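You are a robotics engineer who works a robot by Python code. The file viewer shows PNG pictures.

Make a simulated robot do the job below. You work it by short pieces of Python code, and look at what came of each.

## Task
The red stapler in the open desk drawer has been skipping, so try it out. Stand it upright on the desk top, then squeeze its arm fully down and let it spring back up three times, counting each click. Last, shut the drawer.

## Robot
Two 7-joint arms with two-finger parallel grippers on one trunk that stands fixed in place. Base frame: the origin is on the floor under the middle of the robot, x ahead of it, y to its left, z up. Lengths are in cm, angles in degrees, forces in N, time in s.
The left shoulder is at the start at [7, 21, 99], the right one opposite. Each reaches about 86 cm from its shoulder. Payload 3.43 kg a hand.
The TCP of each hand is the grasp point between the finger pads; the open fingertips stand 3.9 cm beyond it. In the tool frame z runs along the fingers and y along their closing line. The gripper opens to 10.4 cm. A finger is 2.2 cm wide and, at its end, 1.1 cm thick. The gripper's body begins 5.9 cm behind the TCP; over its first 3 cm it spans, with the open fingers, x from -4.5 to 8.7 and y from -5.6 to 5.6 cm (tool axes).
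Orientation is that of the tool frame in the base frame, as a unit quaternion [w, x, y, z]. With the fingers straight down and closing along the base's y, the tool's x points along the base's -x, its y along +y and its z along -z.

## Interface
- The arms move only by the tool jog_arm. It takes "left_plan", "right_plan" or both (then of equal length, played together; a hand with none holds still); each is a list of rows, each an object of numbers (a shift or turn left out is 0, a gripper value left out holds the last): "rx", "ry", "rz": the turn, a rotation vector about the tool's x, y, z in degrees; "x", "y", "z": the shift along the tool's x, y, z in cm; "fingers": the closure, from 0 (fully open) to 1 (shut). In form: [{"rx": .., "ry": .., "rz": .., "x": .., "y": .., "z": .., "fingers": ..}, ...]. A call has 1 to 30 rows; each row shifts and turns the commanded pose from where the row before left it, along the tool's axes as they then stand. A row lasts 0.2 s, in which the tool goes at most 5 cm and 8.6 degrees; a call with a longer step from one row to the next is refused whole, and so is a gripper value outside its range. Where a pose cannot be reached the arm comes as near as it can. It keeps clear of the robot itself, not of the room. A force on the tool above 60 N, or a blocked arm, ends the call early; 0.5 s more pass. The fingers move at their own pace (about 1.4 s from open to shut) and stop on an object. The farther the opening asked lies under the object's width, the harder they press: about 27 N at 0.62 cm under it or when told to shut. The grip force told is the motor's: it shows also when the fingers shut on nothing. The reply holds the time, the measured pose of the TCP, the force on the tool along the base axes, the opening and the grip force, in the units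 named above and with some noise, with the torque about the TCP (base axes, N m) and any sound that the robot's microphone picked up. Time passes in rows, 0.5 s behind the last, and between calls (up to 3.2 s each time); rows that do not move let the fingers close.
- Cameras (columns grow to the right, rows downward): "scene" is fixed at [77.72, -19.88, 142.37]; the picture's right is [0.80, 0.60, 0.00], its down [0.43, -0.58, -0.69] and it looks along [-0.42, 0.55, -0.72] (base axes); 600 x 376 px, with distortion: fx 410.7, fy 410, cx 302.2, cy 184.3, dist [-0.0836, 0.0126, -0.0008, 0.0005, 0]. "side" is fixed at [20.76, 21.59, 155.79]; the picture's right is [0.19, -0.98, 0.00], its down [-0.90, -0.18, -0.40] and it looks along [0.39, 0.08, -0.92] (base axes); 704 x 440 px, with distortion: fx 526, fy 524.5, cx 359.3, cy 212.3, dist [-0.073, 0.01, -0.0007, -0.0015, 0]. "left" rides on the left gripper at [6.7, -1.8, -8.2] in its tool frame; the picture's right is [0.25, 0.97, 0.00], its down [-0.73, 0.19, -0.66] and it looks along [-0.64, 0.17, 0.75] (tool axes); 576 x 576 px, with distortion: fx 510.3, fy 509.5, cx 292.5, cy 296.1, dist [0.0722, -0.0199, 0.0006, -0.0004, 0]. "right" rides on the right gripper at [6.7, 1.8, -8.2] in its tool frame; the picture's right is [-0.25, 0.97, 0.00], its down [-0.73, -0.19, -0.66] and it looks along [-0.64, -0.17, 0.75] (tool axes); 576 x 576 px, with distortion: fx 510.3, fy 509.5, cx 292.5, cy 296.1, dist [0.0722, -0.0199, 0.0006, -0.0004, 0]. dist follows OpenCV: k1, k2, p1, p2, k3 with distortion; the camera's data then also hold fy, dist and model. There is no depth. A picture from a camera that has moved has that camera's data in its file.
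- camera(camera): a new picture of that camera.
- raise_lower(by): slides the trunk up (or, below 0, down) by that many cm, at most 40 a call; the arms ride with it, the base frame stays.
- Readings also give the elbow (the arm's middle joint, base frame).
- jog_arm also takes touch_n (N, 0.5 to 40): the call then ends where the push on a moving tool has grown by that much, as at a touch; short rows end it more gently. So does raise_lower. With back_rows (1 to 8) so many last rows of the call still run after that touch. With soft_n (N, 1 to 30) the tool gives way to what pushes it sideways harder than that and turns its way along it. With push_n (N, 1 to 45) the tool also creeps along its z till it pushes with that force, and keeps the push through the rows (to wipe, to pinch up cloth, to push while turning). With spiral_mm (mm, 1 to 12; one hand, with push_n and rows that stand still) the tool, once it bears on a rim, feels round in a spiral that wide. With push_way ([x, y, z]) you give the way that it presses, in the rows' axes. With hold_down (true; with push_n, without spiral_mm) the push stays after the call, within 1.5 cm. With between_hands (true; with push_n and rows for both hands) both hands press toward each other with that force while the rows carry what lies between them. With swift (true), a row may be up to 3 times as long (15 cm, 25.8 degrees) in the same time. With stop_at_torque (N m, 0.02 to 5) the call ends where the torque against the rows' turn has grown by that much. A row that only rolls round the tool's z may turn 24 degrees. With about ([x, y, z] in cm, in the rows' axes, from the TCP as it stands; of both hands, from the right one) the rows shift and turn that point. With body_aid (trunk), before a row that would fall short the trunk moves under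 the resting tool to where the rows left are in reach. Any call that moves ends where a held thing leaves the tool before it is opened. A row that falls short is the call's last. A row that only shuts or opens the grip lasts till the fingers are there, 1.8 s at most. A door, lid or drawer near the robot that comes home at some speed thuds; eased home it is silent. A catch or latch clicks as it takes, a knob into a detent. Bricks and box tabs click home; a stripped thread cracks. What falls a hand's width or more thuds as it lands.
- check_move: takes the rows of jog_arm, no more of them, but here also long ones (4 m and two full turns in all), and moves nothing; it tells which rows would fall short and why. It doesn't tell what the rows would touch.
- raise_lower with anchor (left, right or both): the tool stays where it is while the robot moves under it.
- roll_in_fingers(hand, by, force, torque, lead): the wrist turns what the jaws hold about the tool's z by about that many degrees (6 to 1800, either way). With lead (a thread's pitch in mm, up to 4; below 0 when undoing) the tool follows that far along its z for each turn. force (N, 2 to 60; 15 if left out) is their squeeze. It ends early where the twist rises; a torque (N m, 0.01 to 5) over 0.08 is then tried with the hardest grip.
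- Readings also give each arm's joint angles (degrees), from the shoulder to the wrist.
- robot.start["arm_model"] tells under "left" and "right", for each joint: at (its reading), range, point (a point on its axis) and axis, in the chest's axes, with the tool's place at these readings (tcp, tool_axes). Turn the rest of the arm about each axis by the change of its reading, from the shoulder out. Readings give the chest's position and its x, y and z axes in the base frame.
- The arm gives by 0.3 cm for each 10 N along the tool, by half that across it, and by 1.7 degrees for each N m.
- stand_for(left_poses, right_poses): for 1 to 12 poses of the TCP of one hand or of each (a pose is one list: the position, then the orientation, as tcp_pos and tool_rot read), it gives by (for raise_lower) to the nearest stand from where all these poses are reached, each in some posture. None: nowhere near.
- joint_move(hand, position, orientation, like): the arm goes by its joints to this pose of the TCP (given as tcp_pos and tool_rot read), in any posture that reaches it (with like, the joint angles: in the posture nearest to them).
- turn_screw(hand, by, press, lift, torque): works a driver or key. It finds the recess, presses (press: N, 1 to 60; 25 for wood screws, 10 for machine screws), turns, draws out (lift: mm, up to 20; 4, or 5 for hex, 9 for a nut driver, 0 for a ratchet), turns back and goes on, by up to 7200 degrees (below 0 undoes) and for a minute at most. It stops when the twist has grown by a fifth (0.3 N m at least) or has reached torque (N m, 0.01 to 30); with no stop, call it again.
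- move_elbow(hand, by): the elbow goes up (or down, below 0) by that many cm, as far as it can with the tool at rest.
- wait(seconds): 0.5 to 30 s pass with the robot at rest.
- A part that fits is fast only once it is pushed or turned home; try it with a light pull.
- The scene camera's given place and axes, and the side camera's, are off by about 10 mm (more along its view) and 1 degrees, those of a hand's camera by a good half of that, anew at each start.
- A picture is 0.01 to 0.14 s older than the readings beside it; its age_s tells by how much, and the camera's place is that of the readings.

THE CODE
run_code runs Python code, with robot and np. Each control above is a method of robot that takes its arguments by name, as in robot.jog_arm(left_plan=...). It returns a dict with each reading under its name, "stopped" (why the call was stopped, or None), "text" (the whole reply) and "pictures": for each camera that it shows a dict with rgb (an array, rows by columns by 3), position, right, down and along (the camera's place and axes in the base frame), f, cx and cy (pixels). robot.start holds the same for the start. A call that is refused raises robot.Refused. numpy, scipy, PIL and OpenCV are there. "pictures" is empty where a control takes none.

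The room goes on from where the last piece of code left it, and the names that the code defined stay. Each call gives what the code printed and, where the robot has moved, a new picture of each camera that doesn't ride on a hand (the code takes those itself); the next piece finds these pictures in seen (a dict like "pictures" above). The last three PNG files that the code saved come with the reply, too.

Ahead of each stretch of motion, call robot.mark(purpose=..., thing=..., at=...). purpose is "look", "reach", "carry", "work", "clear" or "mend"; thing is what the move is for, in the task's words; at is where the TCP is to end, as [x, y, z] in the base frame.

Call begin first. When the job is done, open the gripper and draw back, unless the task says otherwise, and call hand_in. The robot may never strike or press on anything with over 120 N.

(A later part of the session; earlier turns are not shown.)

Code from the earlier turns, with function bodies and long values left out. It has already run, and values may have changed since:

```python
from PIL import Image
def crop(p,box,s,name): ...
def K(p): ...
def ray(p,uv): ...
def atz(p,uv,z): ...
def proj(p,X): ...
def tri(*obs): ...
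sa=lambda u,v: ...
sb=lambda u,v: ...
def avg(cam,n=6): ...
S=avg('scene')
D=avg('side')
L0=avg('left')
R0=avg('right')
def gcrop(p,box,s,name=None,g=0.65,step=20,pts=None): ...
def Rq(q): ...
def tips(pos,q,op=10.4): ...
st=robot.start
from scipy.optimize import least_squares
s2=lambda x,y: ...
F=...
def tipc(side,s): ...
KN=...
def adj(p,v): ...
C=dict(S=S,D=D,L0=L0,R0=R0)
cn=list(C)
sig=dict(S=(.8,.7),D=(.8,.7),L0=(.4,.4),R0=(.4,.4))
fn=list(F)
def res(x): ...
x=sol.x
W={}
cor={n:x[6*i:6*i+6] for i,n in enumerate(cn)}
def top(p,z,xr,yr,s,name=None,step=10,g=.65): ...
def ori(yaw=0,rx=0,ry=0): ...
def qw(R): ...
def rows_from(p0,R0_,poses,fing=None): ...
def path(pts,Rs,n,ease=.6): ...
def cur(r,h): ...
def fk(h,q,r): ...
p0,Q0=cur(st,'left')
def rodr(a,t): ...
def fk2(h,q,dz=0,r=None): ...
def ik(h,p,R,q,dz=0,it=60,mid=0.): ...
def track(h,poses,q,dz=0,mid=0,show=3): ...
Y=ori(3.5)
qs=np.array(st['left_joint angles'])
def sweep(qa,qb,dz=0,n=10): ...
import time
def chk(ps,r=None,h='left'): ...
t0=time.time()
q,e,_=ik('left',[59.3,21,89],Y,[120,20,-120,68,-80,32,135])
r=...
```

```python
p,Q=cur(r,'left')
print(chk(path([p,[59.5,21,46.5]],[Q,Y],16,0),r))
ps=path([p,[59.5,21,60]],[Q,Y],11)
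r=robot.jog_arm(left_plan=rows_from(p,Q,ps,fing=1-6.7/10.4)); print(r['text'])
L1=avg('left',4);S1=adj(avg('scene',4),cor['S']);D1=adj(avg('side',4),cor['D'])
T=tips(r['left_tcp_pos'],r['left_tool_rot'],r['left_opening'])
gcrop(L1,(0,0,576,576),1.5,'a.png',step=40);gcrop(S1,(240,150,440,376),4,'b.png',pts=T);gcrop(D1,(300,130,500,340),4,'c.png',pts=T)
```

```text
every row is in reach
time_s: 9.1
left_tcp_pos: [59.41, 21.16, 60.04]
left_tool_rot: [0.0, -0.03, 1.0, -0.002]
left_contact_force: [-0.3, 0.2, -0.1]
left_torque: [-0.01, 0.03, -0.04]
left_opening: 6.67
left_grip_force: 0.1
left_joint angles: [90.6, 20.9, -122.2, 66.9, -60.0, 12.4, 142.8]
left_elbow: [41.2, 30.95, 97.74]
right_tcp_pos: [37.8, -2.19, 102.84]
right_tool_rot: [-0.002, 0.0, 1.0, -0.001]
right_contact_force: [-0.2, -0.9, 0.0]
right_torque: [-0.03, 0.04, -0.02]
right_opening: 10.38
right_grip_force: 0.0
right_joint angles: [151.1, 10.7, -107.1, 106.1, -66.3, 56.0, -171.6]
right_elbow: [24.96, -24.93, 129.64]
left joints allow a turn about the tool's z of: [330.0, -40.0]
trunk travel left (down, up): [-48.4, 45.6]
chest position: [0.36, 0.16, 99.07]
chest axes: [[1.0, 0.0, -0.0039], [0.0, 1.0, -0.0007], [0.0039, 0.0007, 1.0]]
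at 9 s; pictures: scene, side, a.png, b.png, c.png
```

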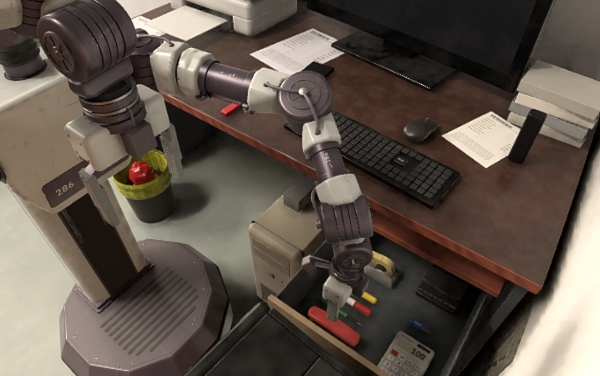

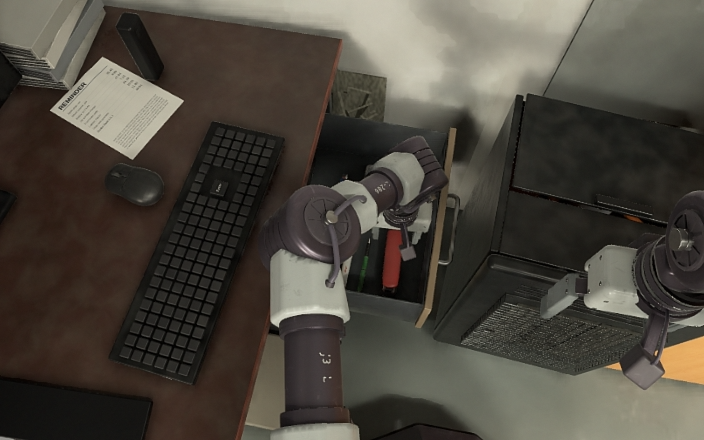

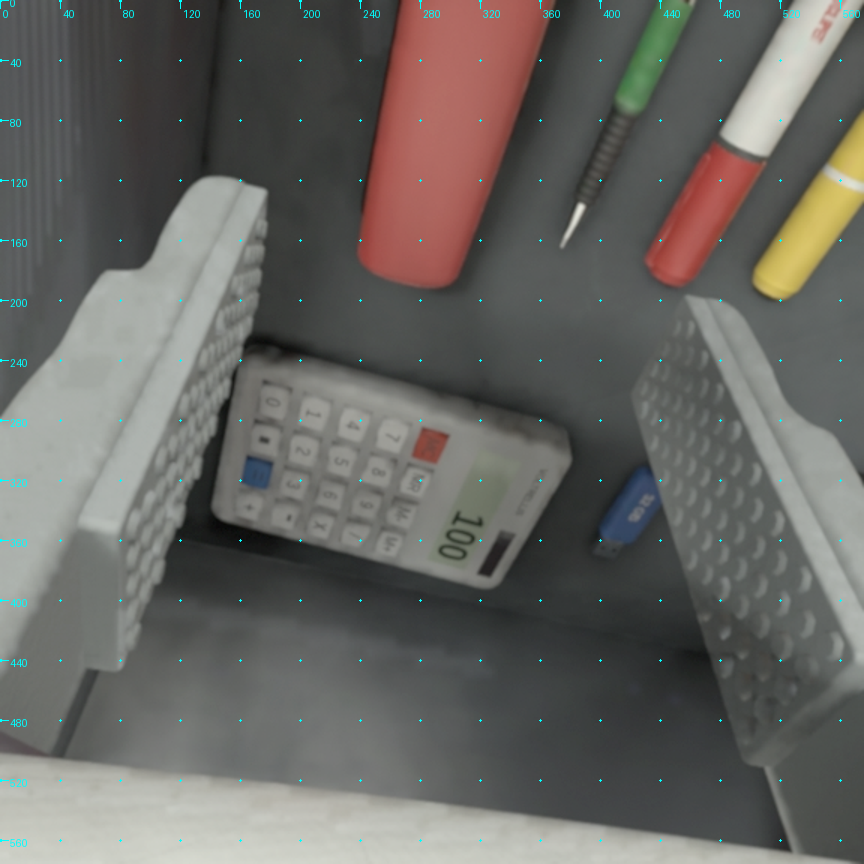

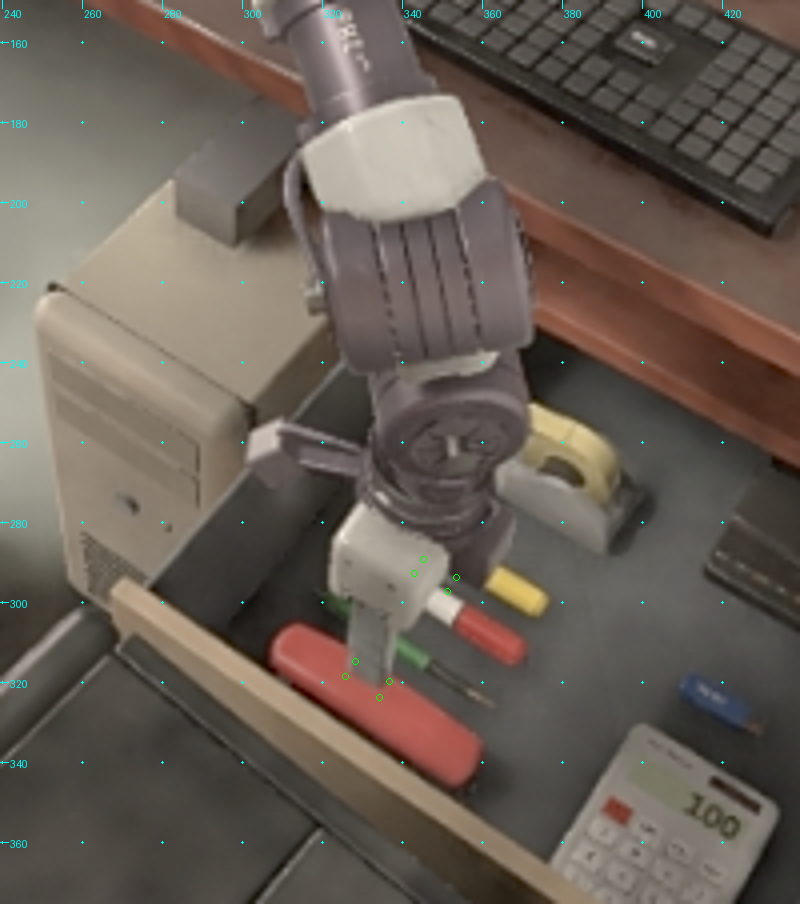

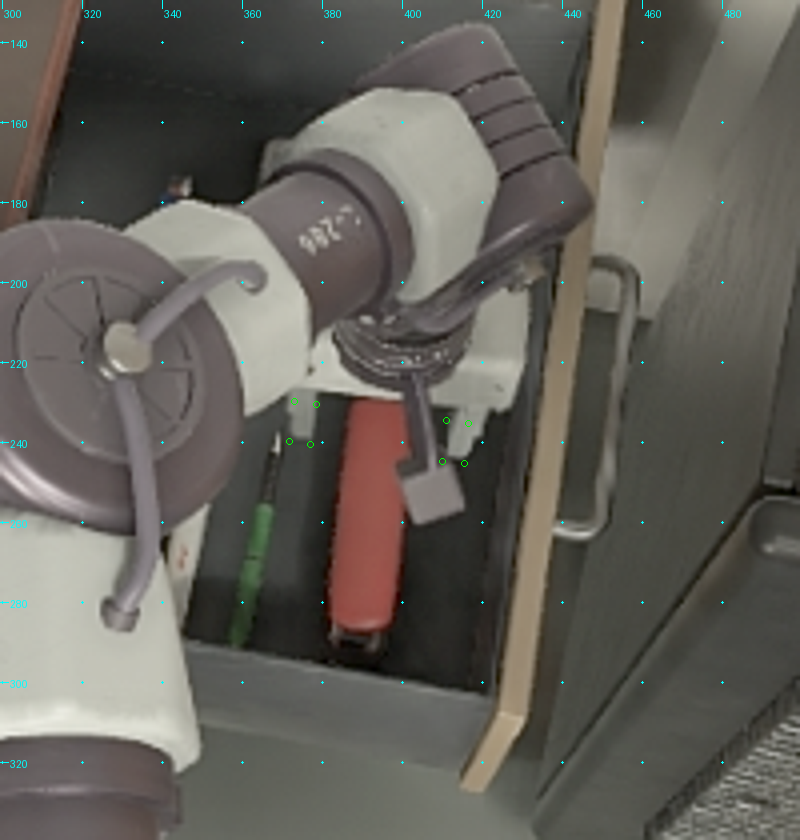

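```python
def adjh(p,v,R): return adj(p,np.r_[R.apply(v[:3]),R.apply(v[3:])])
r1=r; Q1=cur(r1,'left')[1]
for f,uv in dict(usb=(427,338),cred=(286,296),ptip=(374,164),pgreen=(418,73),mred=(495,101),yband=(563,118),c100=(307,356),cblue=(171,314)).items(): F[f]['L1']=uv
C['L1']=L1
def tc(r,x,s): return np.array(r['left_tcp_pos'])+Rq(r['left_tool_rot']).apply([x,s*(r['left_opening']/2+.05),3.9])
KN2=KN+[('S',tc(r1,0,-1.15),(331.5,318.5)),('D',tc(r1,1.1,-1.15),(414,243.5)),('D',tc(r1,1.1,1.15),(375.5,238.5))]
KH=[('L0',tc(st,1.1,-1),(100,92)),('L0',tc(st,-1.1,-1),(100,172)),('L0',tc(st,1.1,1),(517,198)),('L0',tc(st,-1.1,1),(476,261)),('L1',tc(r1,1.1,-1),(178,126)),('L1',tc(r1,1.1,1),(458,197)),('L1',tc(r1,-1.1,1),(421,261))]
def cams(x): return dict(S=adj(S,x[:6]),D=adj(D,x[6:12]),L0=adjh(L0,x[12:18],Q0),L1=adjh(L1,x[12:18],Q1),R0=adj(R0,x[18:24]))
def res(x):
    c=cams(x); X=x[24:].reshape(-1,3); o=[]
    for i,n in enumerate(cn): o+=list(x[6*i:6*i+3]/sig[n][0])+list(x[6*i+3:6*i+6]/sig[n][1])
    for j,f in enumerate(fn):
        for n,uv in F[f].items(): o+=list((proj(c[n],X[j])[0]-uv)/(2 if n=='L1' else .8))
    for n,Y_,uv in KN2: o+=list((proj(c[n],Y_)[0]-uv)/1.2)
    for n,Y_,uv in KH: o+=list((proj(c[n],Y_)[0]-uv)/4)
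    g=lambda f:X[fn.index(f)]
    o+=[(g(a)[2]-g(b)[2])/.2 for a,b in[('desk','pap1'),('fnear','ffar'),('kb1','kb3'),('kb2','kb4'),('kb1','kb2')]]
    return np.array(o)
sol=least_squares(res,x,loss='soft_l1'); xb=sol.x; print(sol.cost,xb[:24].reshape(4,6))
for f,X in zip(fn,xb[24:].reshape(-1,3)): print(f,X); W[f]=X
c=cams(xb); Sc,Dc,Lc,Rc,L1c=c['S'],c['D'],c['L0'],c['R0'],c['L1']
print('stapler far',tri((Sc,sa(468,636)),(Dc,sb(500,522)),(L1c,(271,184))))
print('stapler near',tri((Sc,sa(285,518)),(Dc,sb(480,740)),(Rc,(521,17))))
print('floor edges',[atz(L1c,uv,42) for uv in[(147,10),(137,110),(300,397),(440,428)]],atz(Dc,sb(400,228),42))
def snap(r,n=4): return adj(avg('scene',n),xb[:6]),adj(avg('side',n),xb[6:12]),adjh(avg('left',n),xb[12:18],cur(r,'left')[1])
a=top(L1c,46,(46,70),(11,31),30,None,2); b=top(Dc,46,(46,70),(11,31),30,None,2)
Image.fromarray(np.hstack([a,b])).save('a.png')
a=gcrop(Rc,(470,0,576,120),7,None,g=.45); b=gcrop(Lc,(0,0,106,120),7,None,g=.45)
Image.fromarray(np.hstack([a,b])).save('b.png')
```

```text
27.77474613716847 [[ 0.52 -0.38 -0.86  0.56 -0.37 -0.19]
 [ 0.16 -0.02 -0.17 -0.4  -0.02 -0.04]
 [-0.5  -0.49  0.18  0.45  0.32 -0.11]
 [ 0.68  0.05 -0.15 -0.04  0.38  0.13]]
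usb [75.1  35.57 42.03]
cred [73.83 24.73 42.89]
ptip [64.01 26.63 41.88]
pgreen [59.08 26.64 41.83]
mred [59.06 30.68 42.26]
yband [58.78 34.46 42.11]
c100 [78.81 27.81 42.89]
cblue [78.   17.95 42.76]
fnear [45.56 12.74 57.82]
ffar [86.54 12.75 57.83]
cabfar [86.13  1.22 74.23]
cabgap [65.6   2.77 73.71]
cabnear [53.48  3.89 72.99]
desk [92.38 38.71 73.6 ]
kb1 [66.82 43.65 75.04]
kb2 [67.75 57.22 75.15]
kb3 [23.53 46.54 75.06]
kb4 [24.32 60.06 75.07]
enter [54.61 51.64 76.27]
pap1 [72.17 64.63 73.68]
stapler far (array([65.1 , 21.22, 45.45]), [0.03, 0.08, 0.06])
stapler near (array([51.96, 20.33, 46.67]), [0.06, 0.12, 0.14])
floor edges [array([60.54, 13.87, 42.  ]), array([65.18, 13.95, 42.  ]), array([84.4 , 29.24, 42.  ]), array([84.37, 41.74, 42.  ])] [84.6  30.57 42.  ]
at 9 s; pictures: a.png, b.png
```

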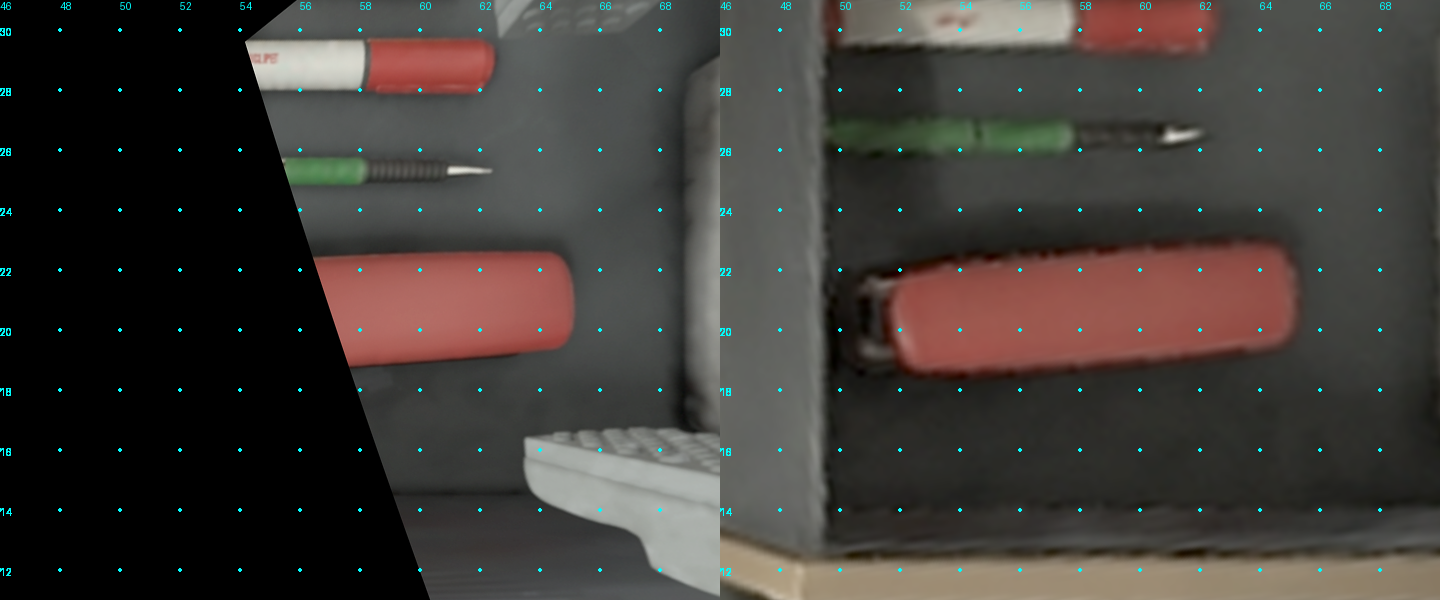

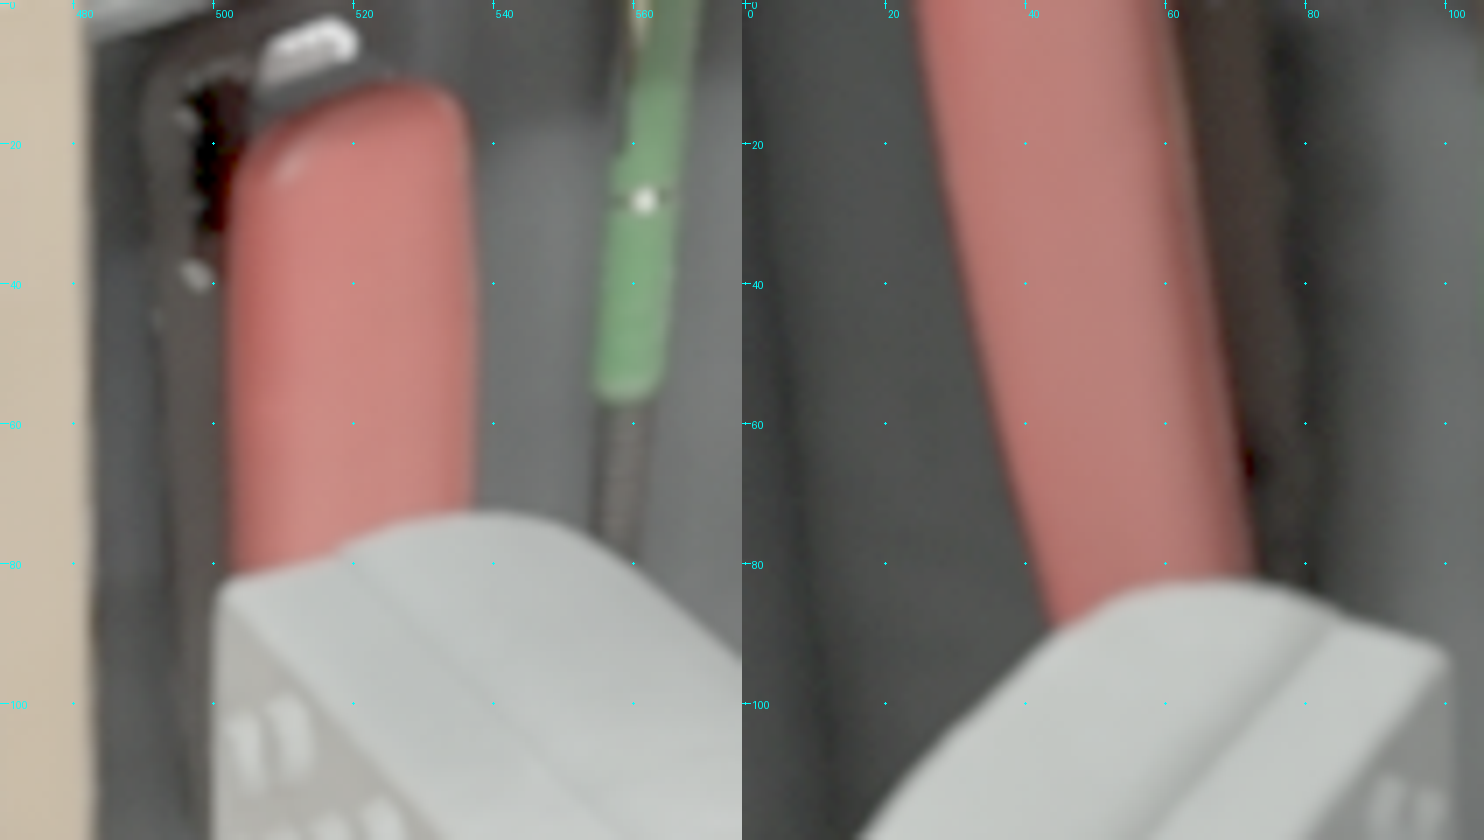

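```python
def brief(r,h='left'):
    print('t',r['time_s'],'stop',r['stopped'],'pos',r[h+'_tcp_pos'],'F',r[h+'_contact_force'],'T',r[h+'_torque'],'open',r[h+'_opening'],'grip',r[h+'_grip_force'],'q',r[h+'_joint angles'],'elb',r[h+'_elbow'])
    for ln in r['text'].split('\n'):
        if not ln.startswith(('time_s','left_','right_','trunk','chest','left joints')): print('   ',ln)
cmd=[np.array([59.5,21,60.]),Y]
def go(ps,fing=None,**kw):
    global r
    r=robot.jog_arm(left_plan=rows_from(cmd[0],cmd[1],ps,fing),**kw)
    if r['stopped']: cmd[0],cmd[1]=cur(r,'left')
    else: cmd[0],cmd[1]=np.array(ps[-1][0],float),ps[-1][1]
    brief(r); return r
go(path([cmd[0],[59.1,20.75,51]],[Y,Y],5),fing=1-6.3/10.4)
if not r['stopped']: go(path([cmd[0],[59.1,20.75,45.7]],[Y,Y],10,0),touch_n=5)
S2,D2,L2=snap(r)
gcrop(L2,(0,0,576,576),1.5,'a.png',step=40);gcrop(S2,(240,200,440,376),4,'b.png');gcrop(D2,(300,160,500,340),4,'c.png')
```

```text
t 10.8 stop None pos [59.1, 20.66, 50.98] F [0.4, -0.7, -0.2] T [0.02, -0.01, -0.01] open 6.26 grip 0.0 q [79.2, 16.0, -123.3, 53.6, -53.7, 11.6, 138.0] elb [40.76, 28.35, 90.88]
t 14.0 stop None pos [59.12, 20.66, 45.75] F [1.1, -0.4, -0.2] T [-0.01, -0.01, -0.02] open 6.26 grip 0.0 q [71.6, 10.5, -125.6, 39.0, -49.8, 15.8, 133.6] elb [39.98, 24.84, 86.1]
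at 14 s; pictures: scene, side, a.png, b.png, c.png
```

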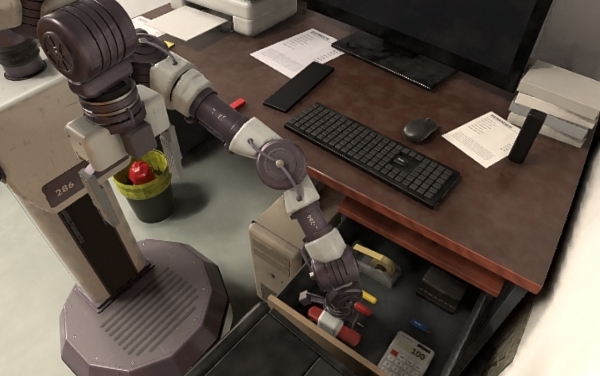

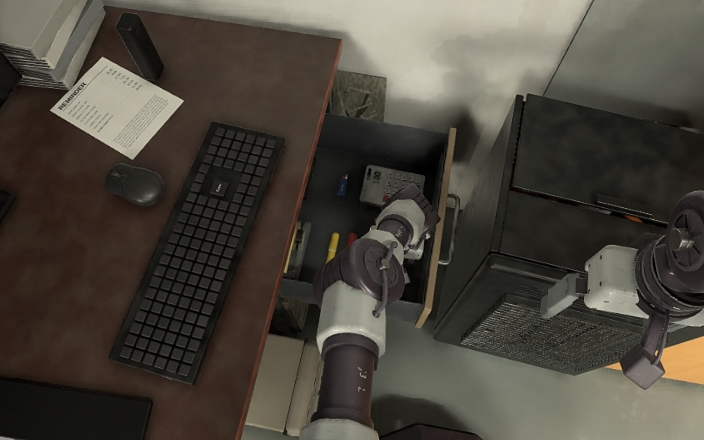

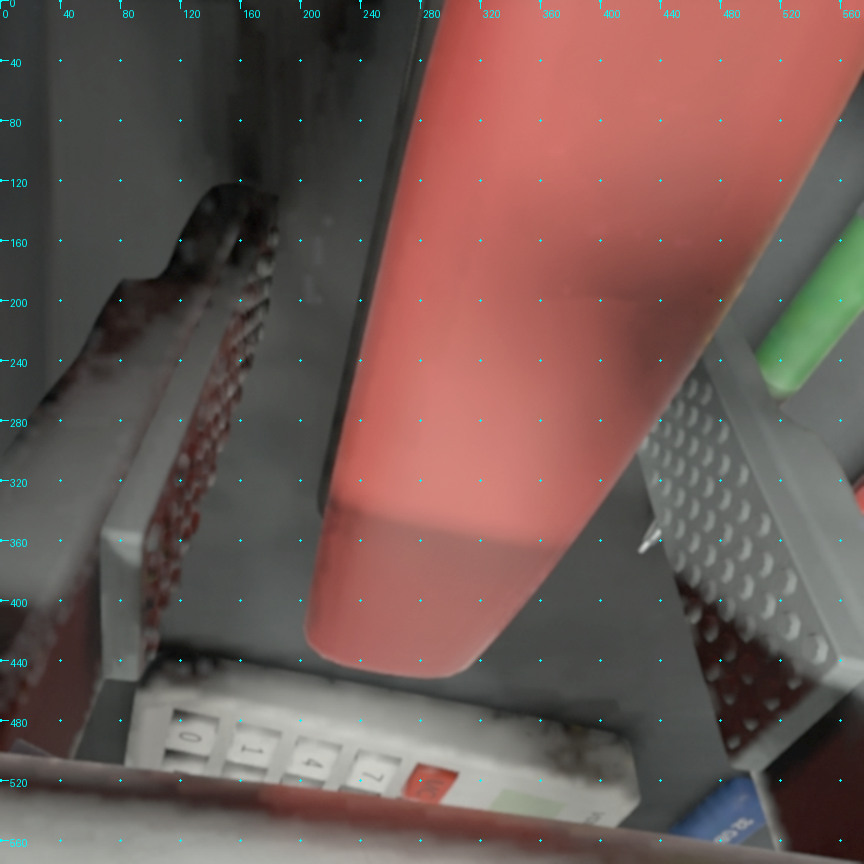

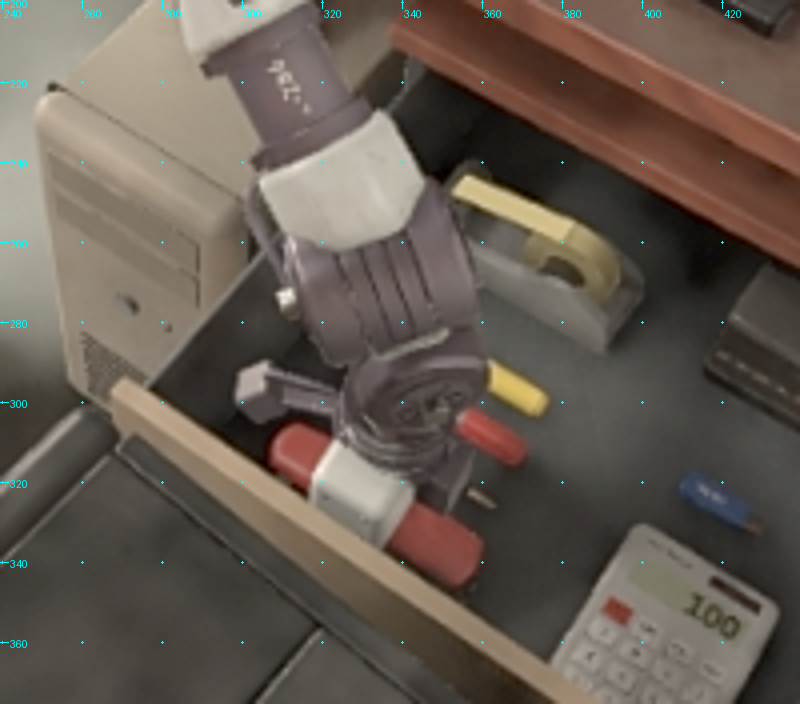

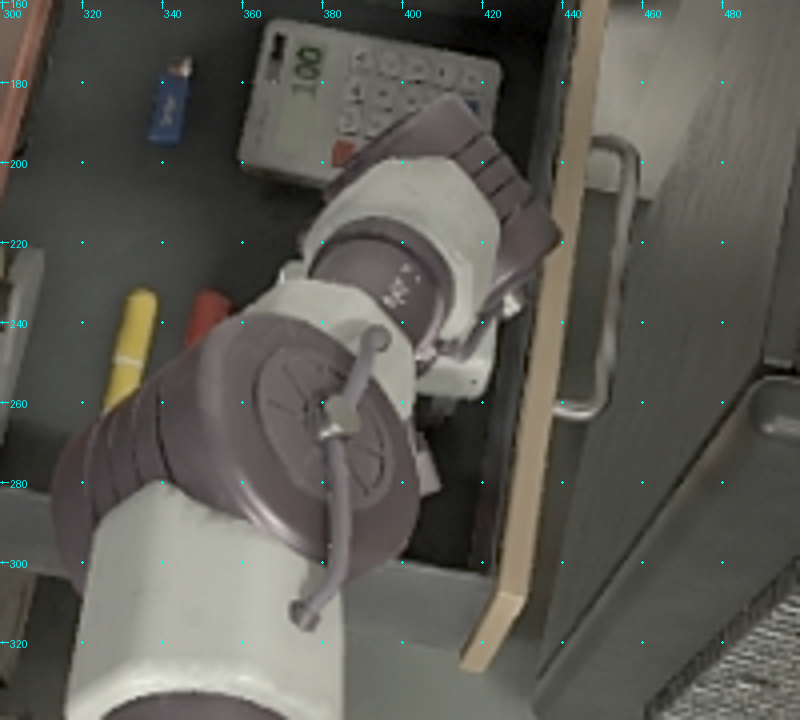

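```python
print('ptip',tri((L1c,(374,164)),(L2,(426,368))),'rear',tri((L1c,(271,191)),(L2,(258,448))),'base edge',atz(L2,(243,160),42.2))
go([(cmd[0],cmd[1])]*3,fing=1.0)
rg=r
qg=np.array(r['left_joint angles'])
for dz in (14,18,22):
  for yaw in (3.5,45):
    print('dz',dz,'yaw',yaw)
    plc=np.array([33,71,78]); Y2=ori(yaw); u=np.array([np.cos(np.radians(yaw)),np.sin(np.radians(yaw)),0])
    ps=path([[59.1,20.75,45.7+dz],[58.5,21.5,78],[56,28,87],[48,48,89],plc+[0,0,6],plc],[Y]*3+[ori(yaw/2+2)]+[Y2]*2,18,0)+path([plc,plc+[0,0,7],plc+[0,0,7]-6*u],[Y2]*3,6,0)
    track('left',ps,qg,dz,mid=4,show=6)
```

```text
ptip (array([63.96, 26.52, 42.07]), [0.01, 0.01]) rear (array([65.58, 21.31, 45.26]), [0.02, 0.02]) base edge [58.55 18.79 42.2 ]
t 15.4 stop None pos [59.14, 20.71, 45.79] F [-0.6, 0.6, 0.2] T [0.02, 0.07, -0.02] open 3.56 grip 26.7 q [71.6, 10.4, -125.6, 38.6, -50.0, 15.9, 133.5] elb [39.93, 24.88, 86.15]
dz 14 yaw 3.5
[56. 27. 86.] [  98.   35. -104.   80.  -82.    8.  138.] e0.00 elb [ 38.  39. 117.] j5 [ 56.  26. 114.]
[45. 53. 89.] [ 113.   67. -119.   80.  -84.   10.  105.] e0.00 elb [ 22.  53. 118.] j5 [ 45.  52. 116.]
[33. 71. 78.] [  83.   77. -104.   45.  -73.   14.   64.] e0.00 elb [ 18.  55. 111.] j5 [ 34.  69. 105.]
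[27. 71. 85.] [ 136.   86. -147.   55.  -84.    9.   62.] e1.24 elb [ 12.  56. 114.] j5 [ 29.  71. 112.]
dz 14 yaw 45
[56. 27. 86.] [  98.   35. -104.   80.  -82.    8.  138.] e0.00 elb [ 38.  39. 117.] j5 [ 56.  26. 114.]
[45. 53. 89.] [ 113.   67. -119.   80.  -84.   10.  129.] e0.00 elb [ 22.  53. 118.] j5 [ 45.  52. 116.]
[33. 71. 78.] [  81.   77. -102.   45.  -74.   13.  105.] e0.00 elb [ 18.  55. 111.] j5 [ 34.  70. 105.]
[30. 68. 85.] [ 139.   86. -147.   65.  -84.    6.  113.] e0.33 elb [ 12.  56. 114.] j5 [ 31.  68. 112.]
[29. 67. 85.] [ 137.   86. -147.   67.  -84.    7.  114.] e1.90 elb [ 12.  56. 114.] j5 [ 31.  67. 111.]
dz 18 yaw 3.5
[56. 29. 87.] [  93.   39. -102.   80.  -81.    4.  135.] e0.00 elb [ 37.  41. 118.] j5 [ 55.  29. 115.]
[44. 54. 89.] [  98.   70. -104.   77.  -84.    4.  101.] e0.00 elb [ 22.  53. 118.] j5 [ 44.  54. 116.]
[33. 71. 78.] [ 68.  74. -93.  40. -69.  14.  62.] e0.00 elb [ 19.  54. 112.] j5 [ 34.  69. 105.]
[27. 71. 85.] [ 64.  90. -77.  62. -79.   6.  65.] e0.00 elb [ 10.  57. 116.] j5 [ 27.  70. 112.]
dz 18 yaw 45
[56. 29. 87.] [  93.   39. -101.   80.  -81.    4.  137.] e0.00 elb [ 37.  41. 118.] j5 [ 55.  29. 115.]
[44. 54. 89.] [  98.   70. -104.   77.  -84.    4.  126.] e0.00 elb [ 22.  53. 118.] j5 [ 44.  54. 116.]
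[33. 71. 78.] [ 66.  74. -90.  39. -70.  13. 102.] e0.00 elb [ 19.  54. 112.] j5 [ 34.  70. 105.]
[29. 67. 85.] [ 59.  92. -72.  74. -78.   4. 118.] e0.00 elb [  9.  57. 117.] j5 [ 29.  66. 113.]
dz 22 yaw 3.5
[55. 32. 88.] [ 88.  42. -99.  79. -79.   0. 131.] e0.00 elb [ 35.  43. 119.] j5 [ 55.  32. 115.]
[44. 55. 89.] [ 88.  71. -98.  75. -80.   2.  98.] e0.00 elb [ 22.  54. 120.] j5 [ 44.  55. 116.]
[33. 71. 78.] [ 61.  69. -93.  32. -64.  19.  61.] e0.00 elb [ 21.  53. 113.] j5 [ 34.  69. 105.]
[27. 71. 85.] [ 55.  89. -77.  61. -70.  10.  67.] e0.00 elb [ 11.  56. 119.] j5 [ 28.  69. 112.]
dz 22 yaw 45
[55. 32. 88.] [ 87.  42. -98.  79. -80.  -0. 135.] e0.00 elb [ 35.  43. 119.] j5 [ 55.  32. 115.]
[44. 55. 89.] [ 86.  71. -95.  74. -81.   1. 124.] e0.00 elb [ 22.  54. 120.] j5 [ 44.  55. 116.]
[33. 71. 78.] [ 59.  68. -88.  30. -66.  17. 100.] e0.00 elb [ 21.  53. 113.] j5 [ 34.  69. 105.]
[29. 67. 85.] [ 49.  90. -71.  73. -70.   6. 119.] e0.00 elb [ 10.  57. 120.] j5 [ 29.  66. 112.]
at 15 s; pictures: scene, side
```

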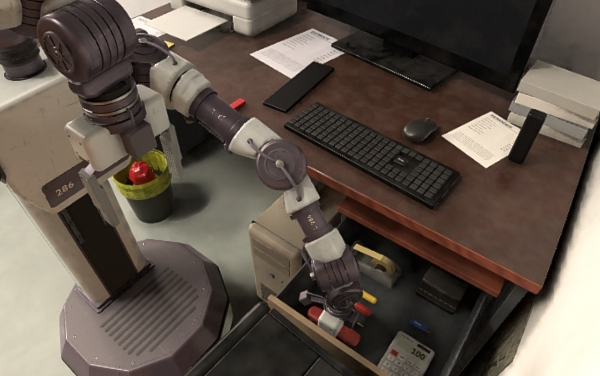

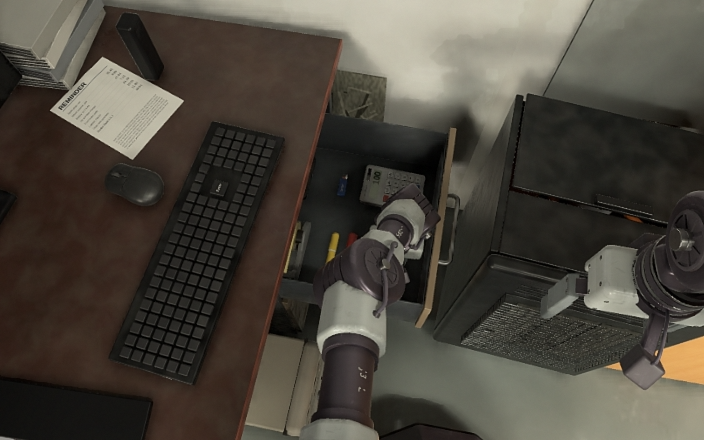

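```python
_,_,L3=snap(r,2)
robot.mark(purpose='carry',thing='red stapler',at=[34,70,78])
r=robot.raise_lower(by=22); brief(r); cmd[0]=cmd[0]+[0,0,22]
S4,D4,L4=snap(r)
Image.fromarray(np.hstack([L3['rgb'],L4['rgb']])).save('a.png');gcrop(S4,(260,200,420,340),6,'b.png')
for plc in ([33,70,78],[35,69,78]):
  for yaw in (3.5,25,45):
    plc=np.array(plc); Y2=ori(yaw); u=np.array([np.cos(np.radians(yaw)),np.sin(np.radians(yaw)),0])
    ps=path([cmd[0],[58.5,21.5,78],[56,28,86],[48,48,88],plc+[0,0,5],plc],[Y]*3+[ori(yaw/2+2)]+[Y2]*2,20,0)+path([plc,plc+[0,0,7],plc+[0,0,7]-6*u,plc+[0,0,2]-6*u],[Y2]*4,9,0)
    print(plc,yaw,chk(ps,r))
```

```text
t 18.7 stop None pos [59.1, 20.78, 67.71] F [0.5, -0.6, -1.9] T [0.0, 0.02, -0.02] open 3.56 grip 26.9 q [71.6, 10.9, -124.9, 39.5, -50.1, 15.0, 133.5] elb [39.59, 25.5, 108.27]
[33 70 78] 3.5 every row is in reach
[33 70 78] 25 every row is in reach
[33 70 78] 45 every row is in reach
[35 69 78] 3.5 every row is in reach
[35 69 78] 25 every row is in reach
[35 69 78] 45 every row is in reach
at 19 s; pictures: scene, side, a.png, b.png
```

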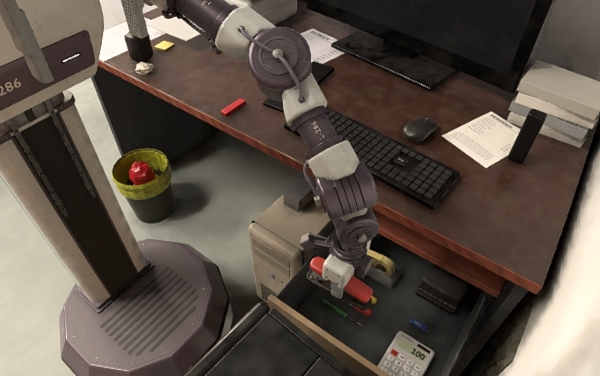

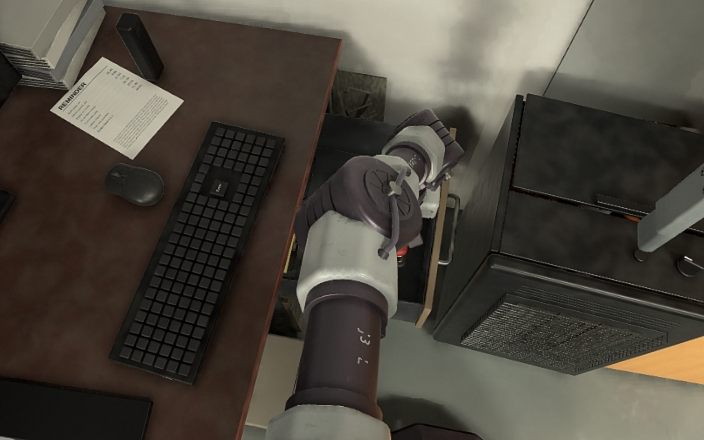

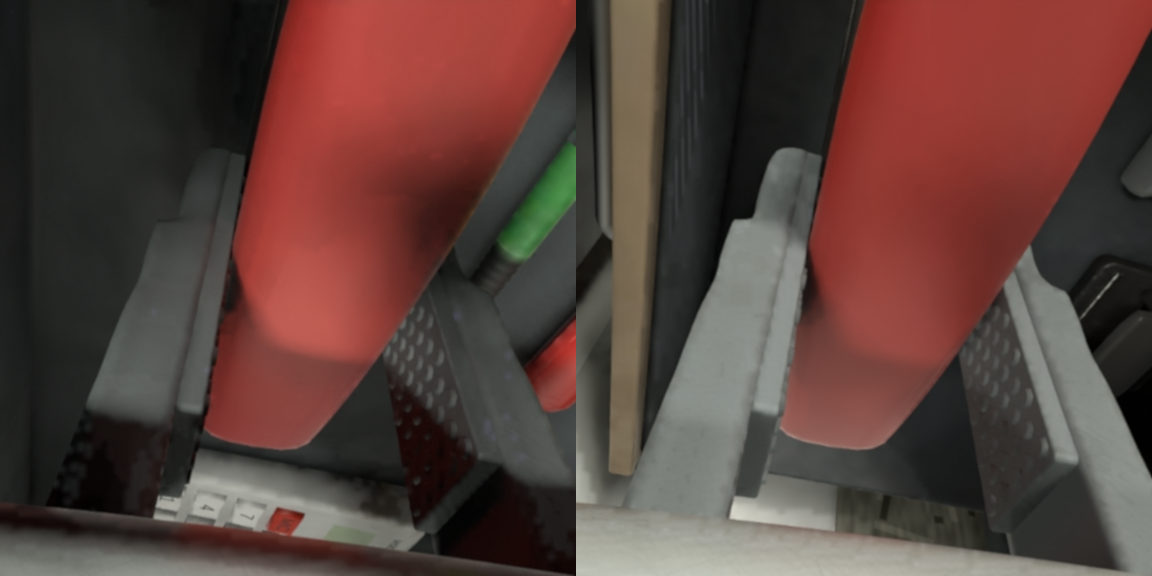

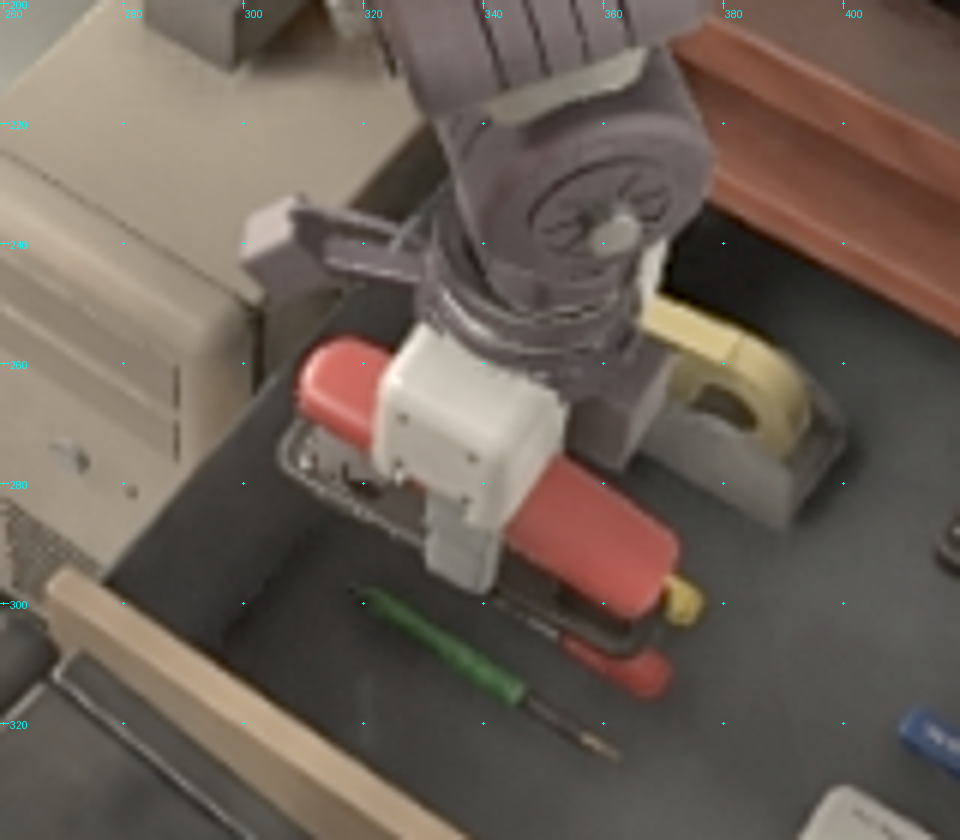

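```python
yaw=25; Y2=ori(yaw); u=np.array([np.cos(np.radians(yaw)),np.sin(np.radians(yaw)),0]); plc=np.array([33.5,70,78.])
ps=path([cmd[0],[58.3,22.5,78],[55.5,30,85.5],[47,48,87.5],[36.5,66,85],plc+[0,0,1.8]],[Y,Y,ori(6),ori(15),Y2,Y2],24)
print(np.array([p for p,_ in ps]).round(1)); t=chk(ps,r); print(t)
if t.startswith('every'):
    go(ps)
    if not r['stopped']: go(path([cmd[0],plc-[0,0,.9]],[Y2,Y2],15,0),touch_n=3)
S5,D5,L5=snap(r)
gcrop(L5,(0,0,576,576),1.2,'a.png',step=40);gcrop(S5,(320,50,440,140),8,'b.png')
```

```text
[[59.1 20.8 68.9]
 [59.  20.9 70.2]
 [59.  21.  71.7]
 [58.8 21.3 73.6]
 [58.6 21.8 75.7]
 [58.3 22.6 78.3]
 [57.7 24.2 81. ]
 [56.8 26.6 83.5]
 [55.6 29.8 85.4]
 [53.9 33.7 86.3]
 [52.1 37.8 86.9]
 [50.  42.  87.3]
 [48.  46.2 87.5]
 [45.8 50.2 87.5]
 [43.8 54.  87.2]
 [41.8 57.4 86.9]
 [40.  60.5 86.4]
 [38.4 63.1 85.8]
 [36.9 65.3 85.2]
 [35.8 67.  84.3]
 [35.  68.1 83. ]
 [34.4 68.9 81.8]
 [33.9 69.5 80.8]
 [33.5 70.  79.8]]
every row is in reach
t 24.5 stop None pos [33.45, 69.95, 79.72] F [-0.5, -0.6, -2.4] T [-0.03, 0.02, 0.0] open 3.56 grip 27.2 q [83.2, 74.9, -124.5, 51.6, -54.4, 22.7, 99.6] elb [18.37, 54.41, 117.78]
t 27.1 stop stopped in row 11 (left hand): the force on the tool changed by as much as was asked; the commanded pose now lies on the row's line, as far along as the tool got pos [33.51, 69.8, 78.29] F [-0.2, 0.6, -0.5] T [-0.07, 0.07, 0.02] open 3.56 grip 27.2 q [79.3, 73.3, -123.9, 49.6, -51.6, 24.5, 100.8] elb [19.22, 54.39, 117.09]
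    stopped in row 11 (left hand): the force on the tool changed by as much as was asked; the commanded pose now lies on the row's line, as far along as the tool got
at 27 s; pictures: scene, side, a.png, b.png
```

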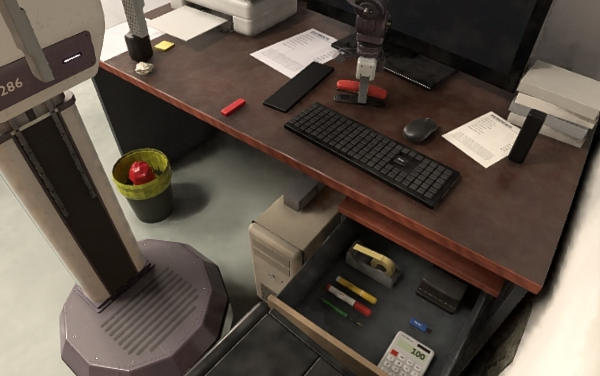

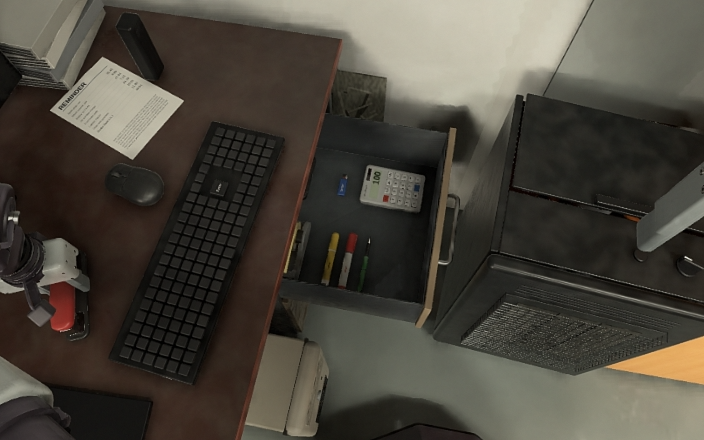

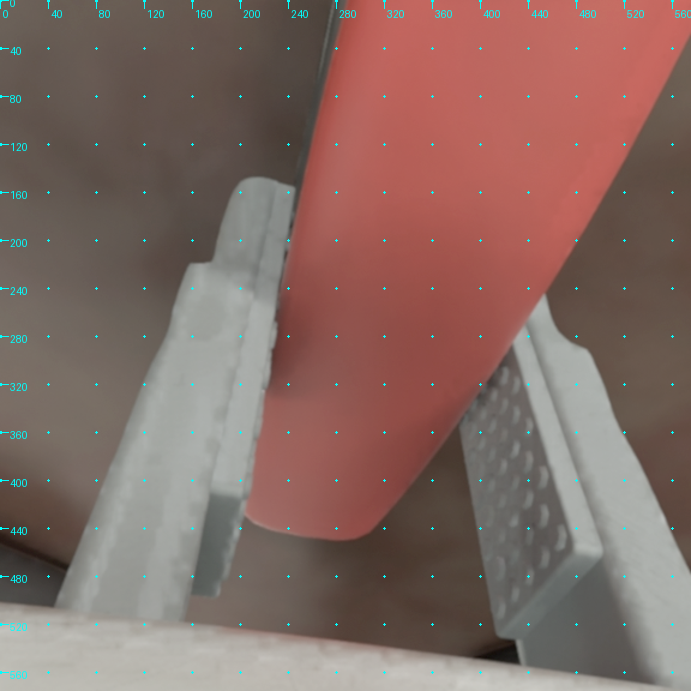

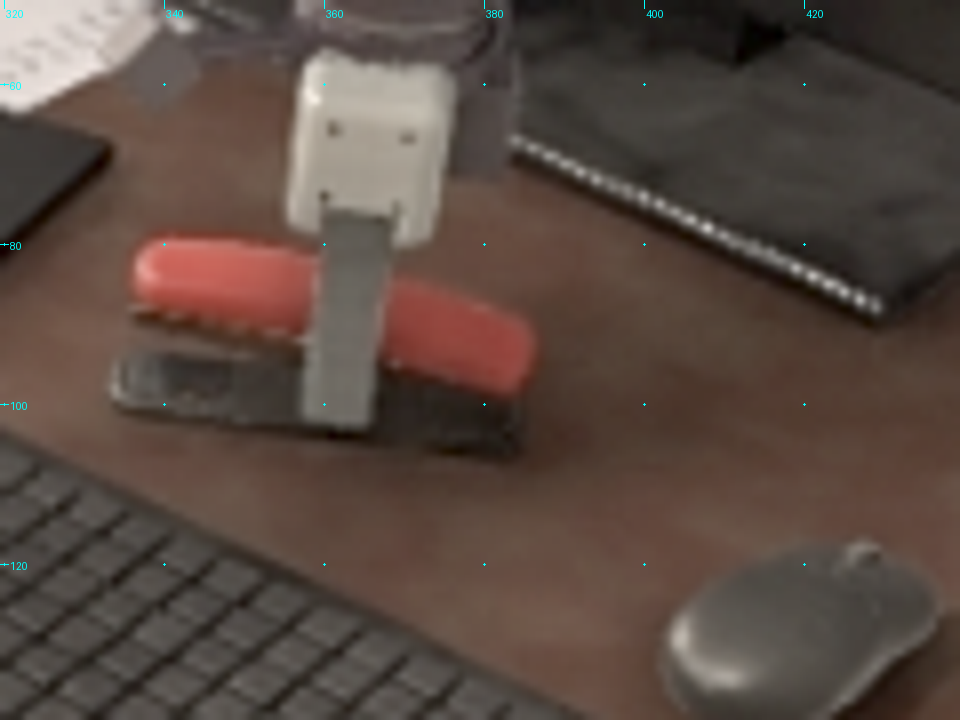

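```python
ctr=np.array([33.5,69.85,0]); pp=ctr-5.3*u
print([atz(S5,(341,79.3),z) for z in (79,80,81)], ctr-6*u)
robot.mark(purpose='clear',thing='red stapler',at=[33.5,69.85,85])
go([(cmd[0],cmd[1])]*2+path([cmd[0],ctr+[0,0,84.8]],[cmd[1],Y2],5),fing=1-5.6/10.4)
robot.mark(purpose='reach',thing="stapler's arm",at=[float(pp[0]),float(pp[1]),85.2])
go(path([cmd[0],ctr-2*u+[0,0,85.6],pp+[0,0,85.2]],[Y2]*3,6),fing=1.0)
S6,D6,L6=snap(r)
T=tips(r['left_tcp_pos'],r['left_tool_rot'],0)
gcrop(L6,(0,0,576,576),1.2,'a.png',step=40,pts=[pp+[0,0,79.5],ctr+[0,0,79.2],ctr+6.4*u+[0,0,77.8]]);gcrop(S6,(320,50,420,130),9,'b.png',pts=T);gcrop(D6,(0,250,120,360),7,'c.png',pts=T)
```

```text
[array([26.65, 68.66, 79.  ]), array([27.48, 67.24, 80.  ]), array([28.3 , 65.82, 81.  ])] [28.06 67.31  0.  ]
t 29.4 stop None pos [33.53, 69.99, 84.68] F [-0.1, 0.7, 0.0] T [-0.01, 0.0, -0.02] open 5.6 grip 0.0 q [93.7, 78.2, -122.2, 54.0, -66.5, 16.9, 94.0] elb [16.58, 54.74, 119.78]
t 31.1 stop None pos [28.6, 67.71, 85.13] F [0.3, -1.1, -0.1] T [0.01, 0.02, 0.02] open 0.0 grip 26.3 q [98.1, 90.3, -118.0, 71.3, -70.7, 5.9, 97.0] elb [9.59, 56.24, 119.79]
at 31 s; pictures: scene, side, a.png, b.png, c.png
```

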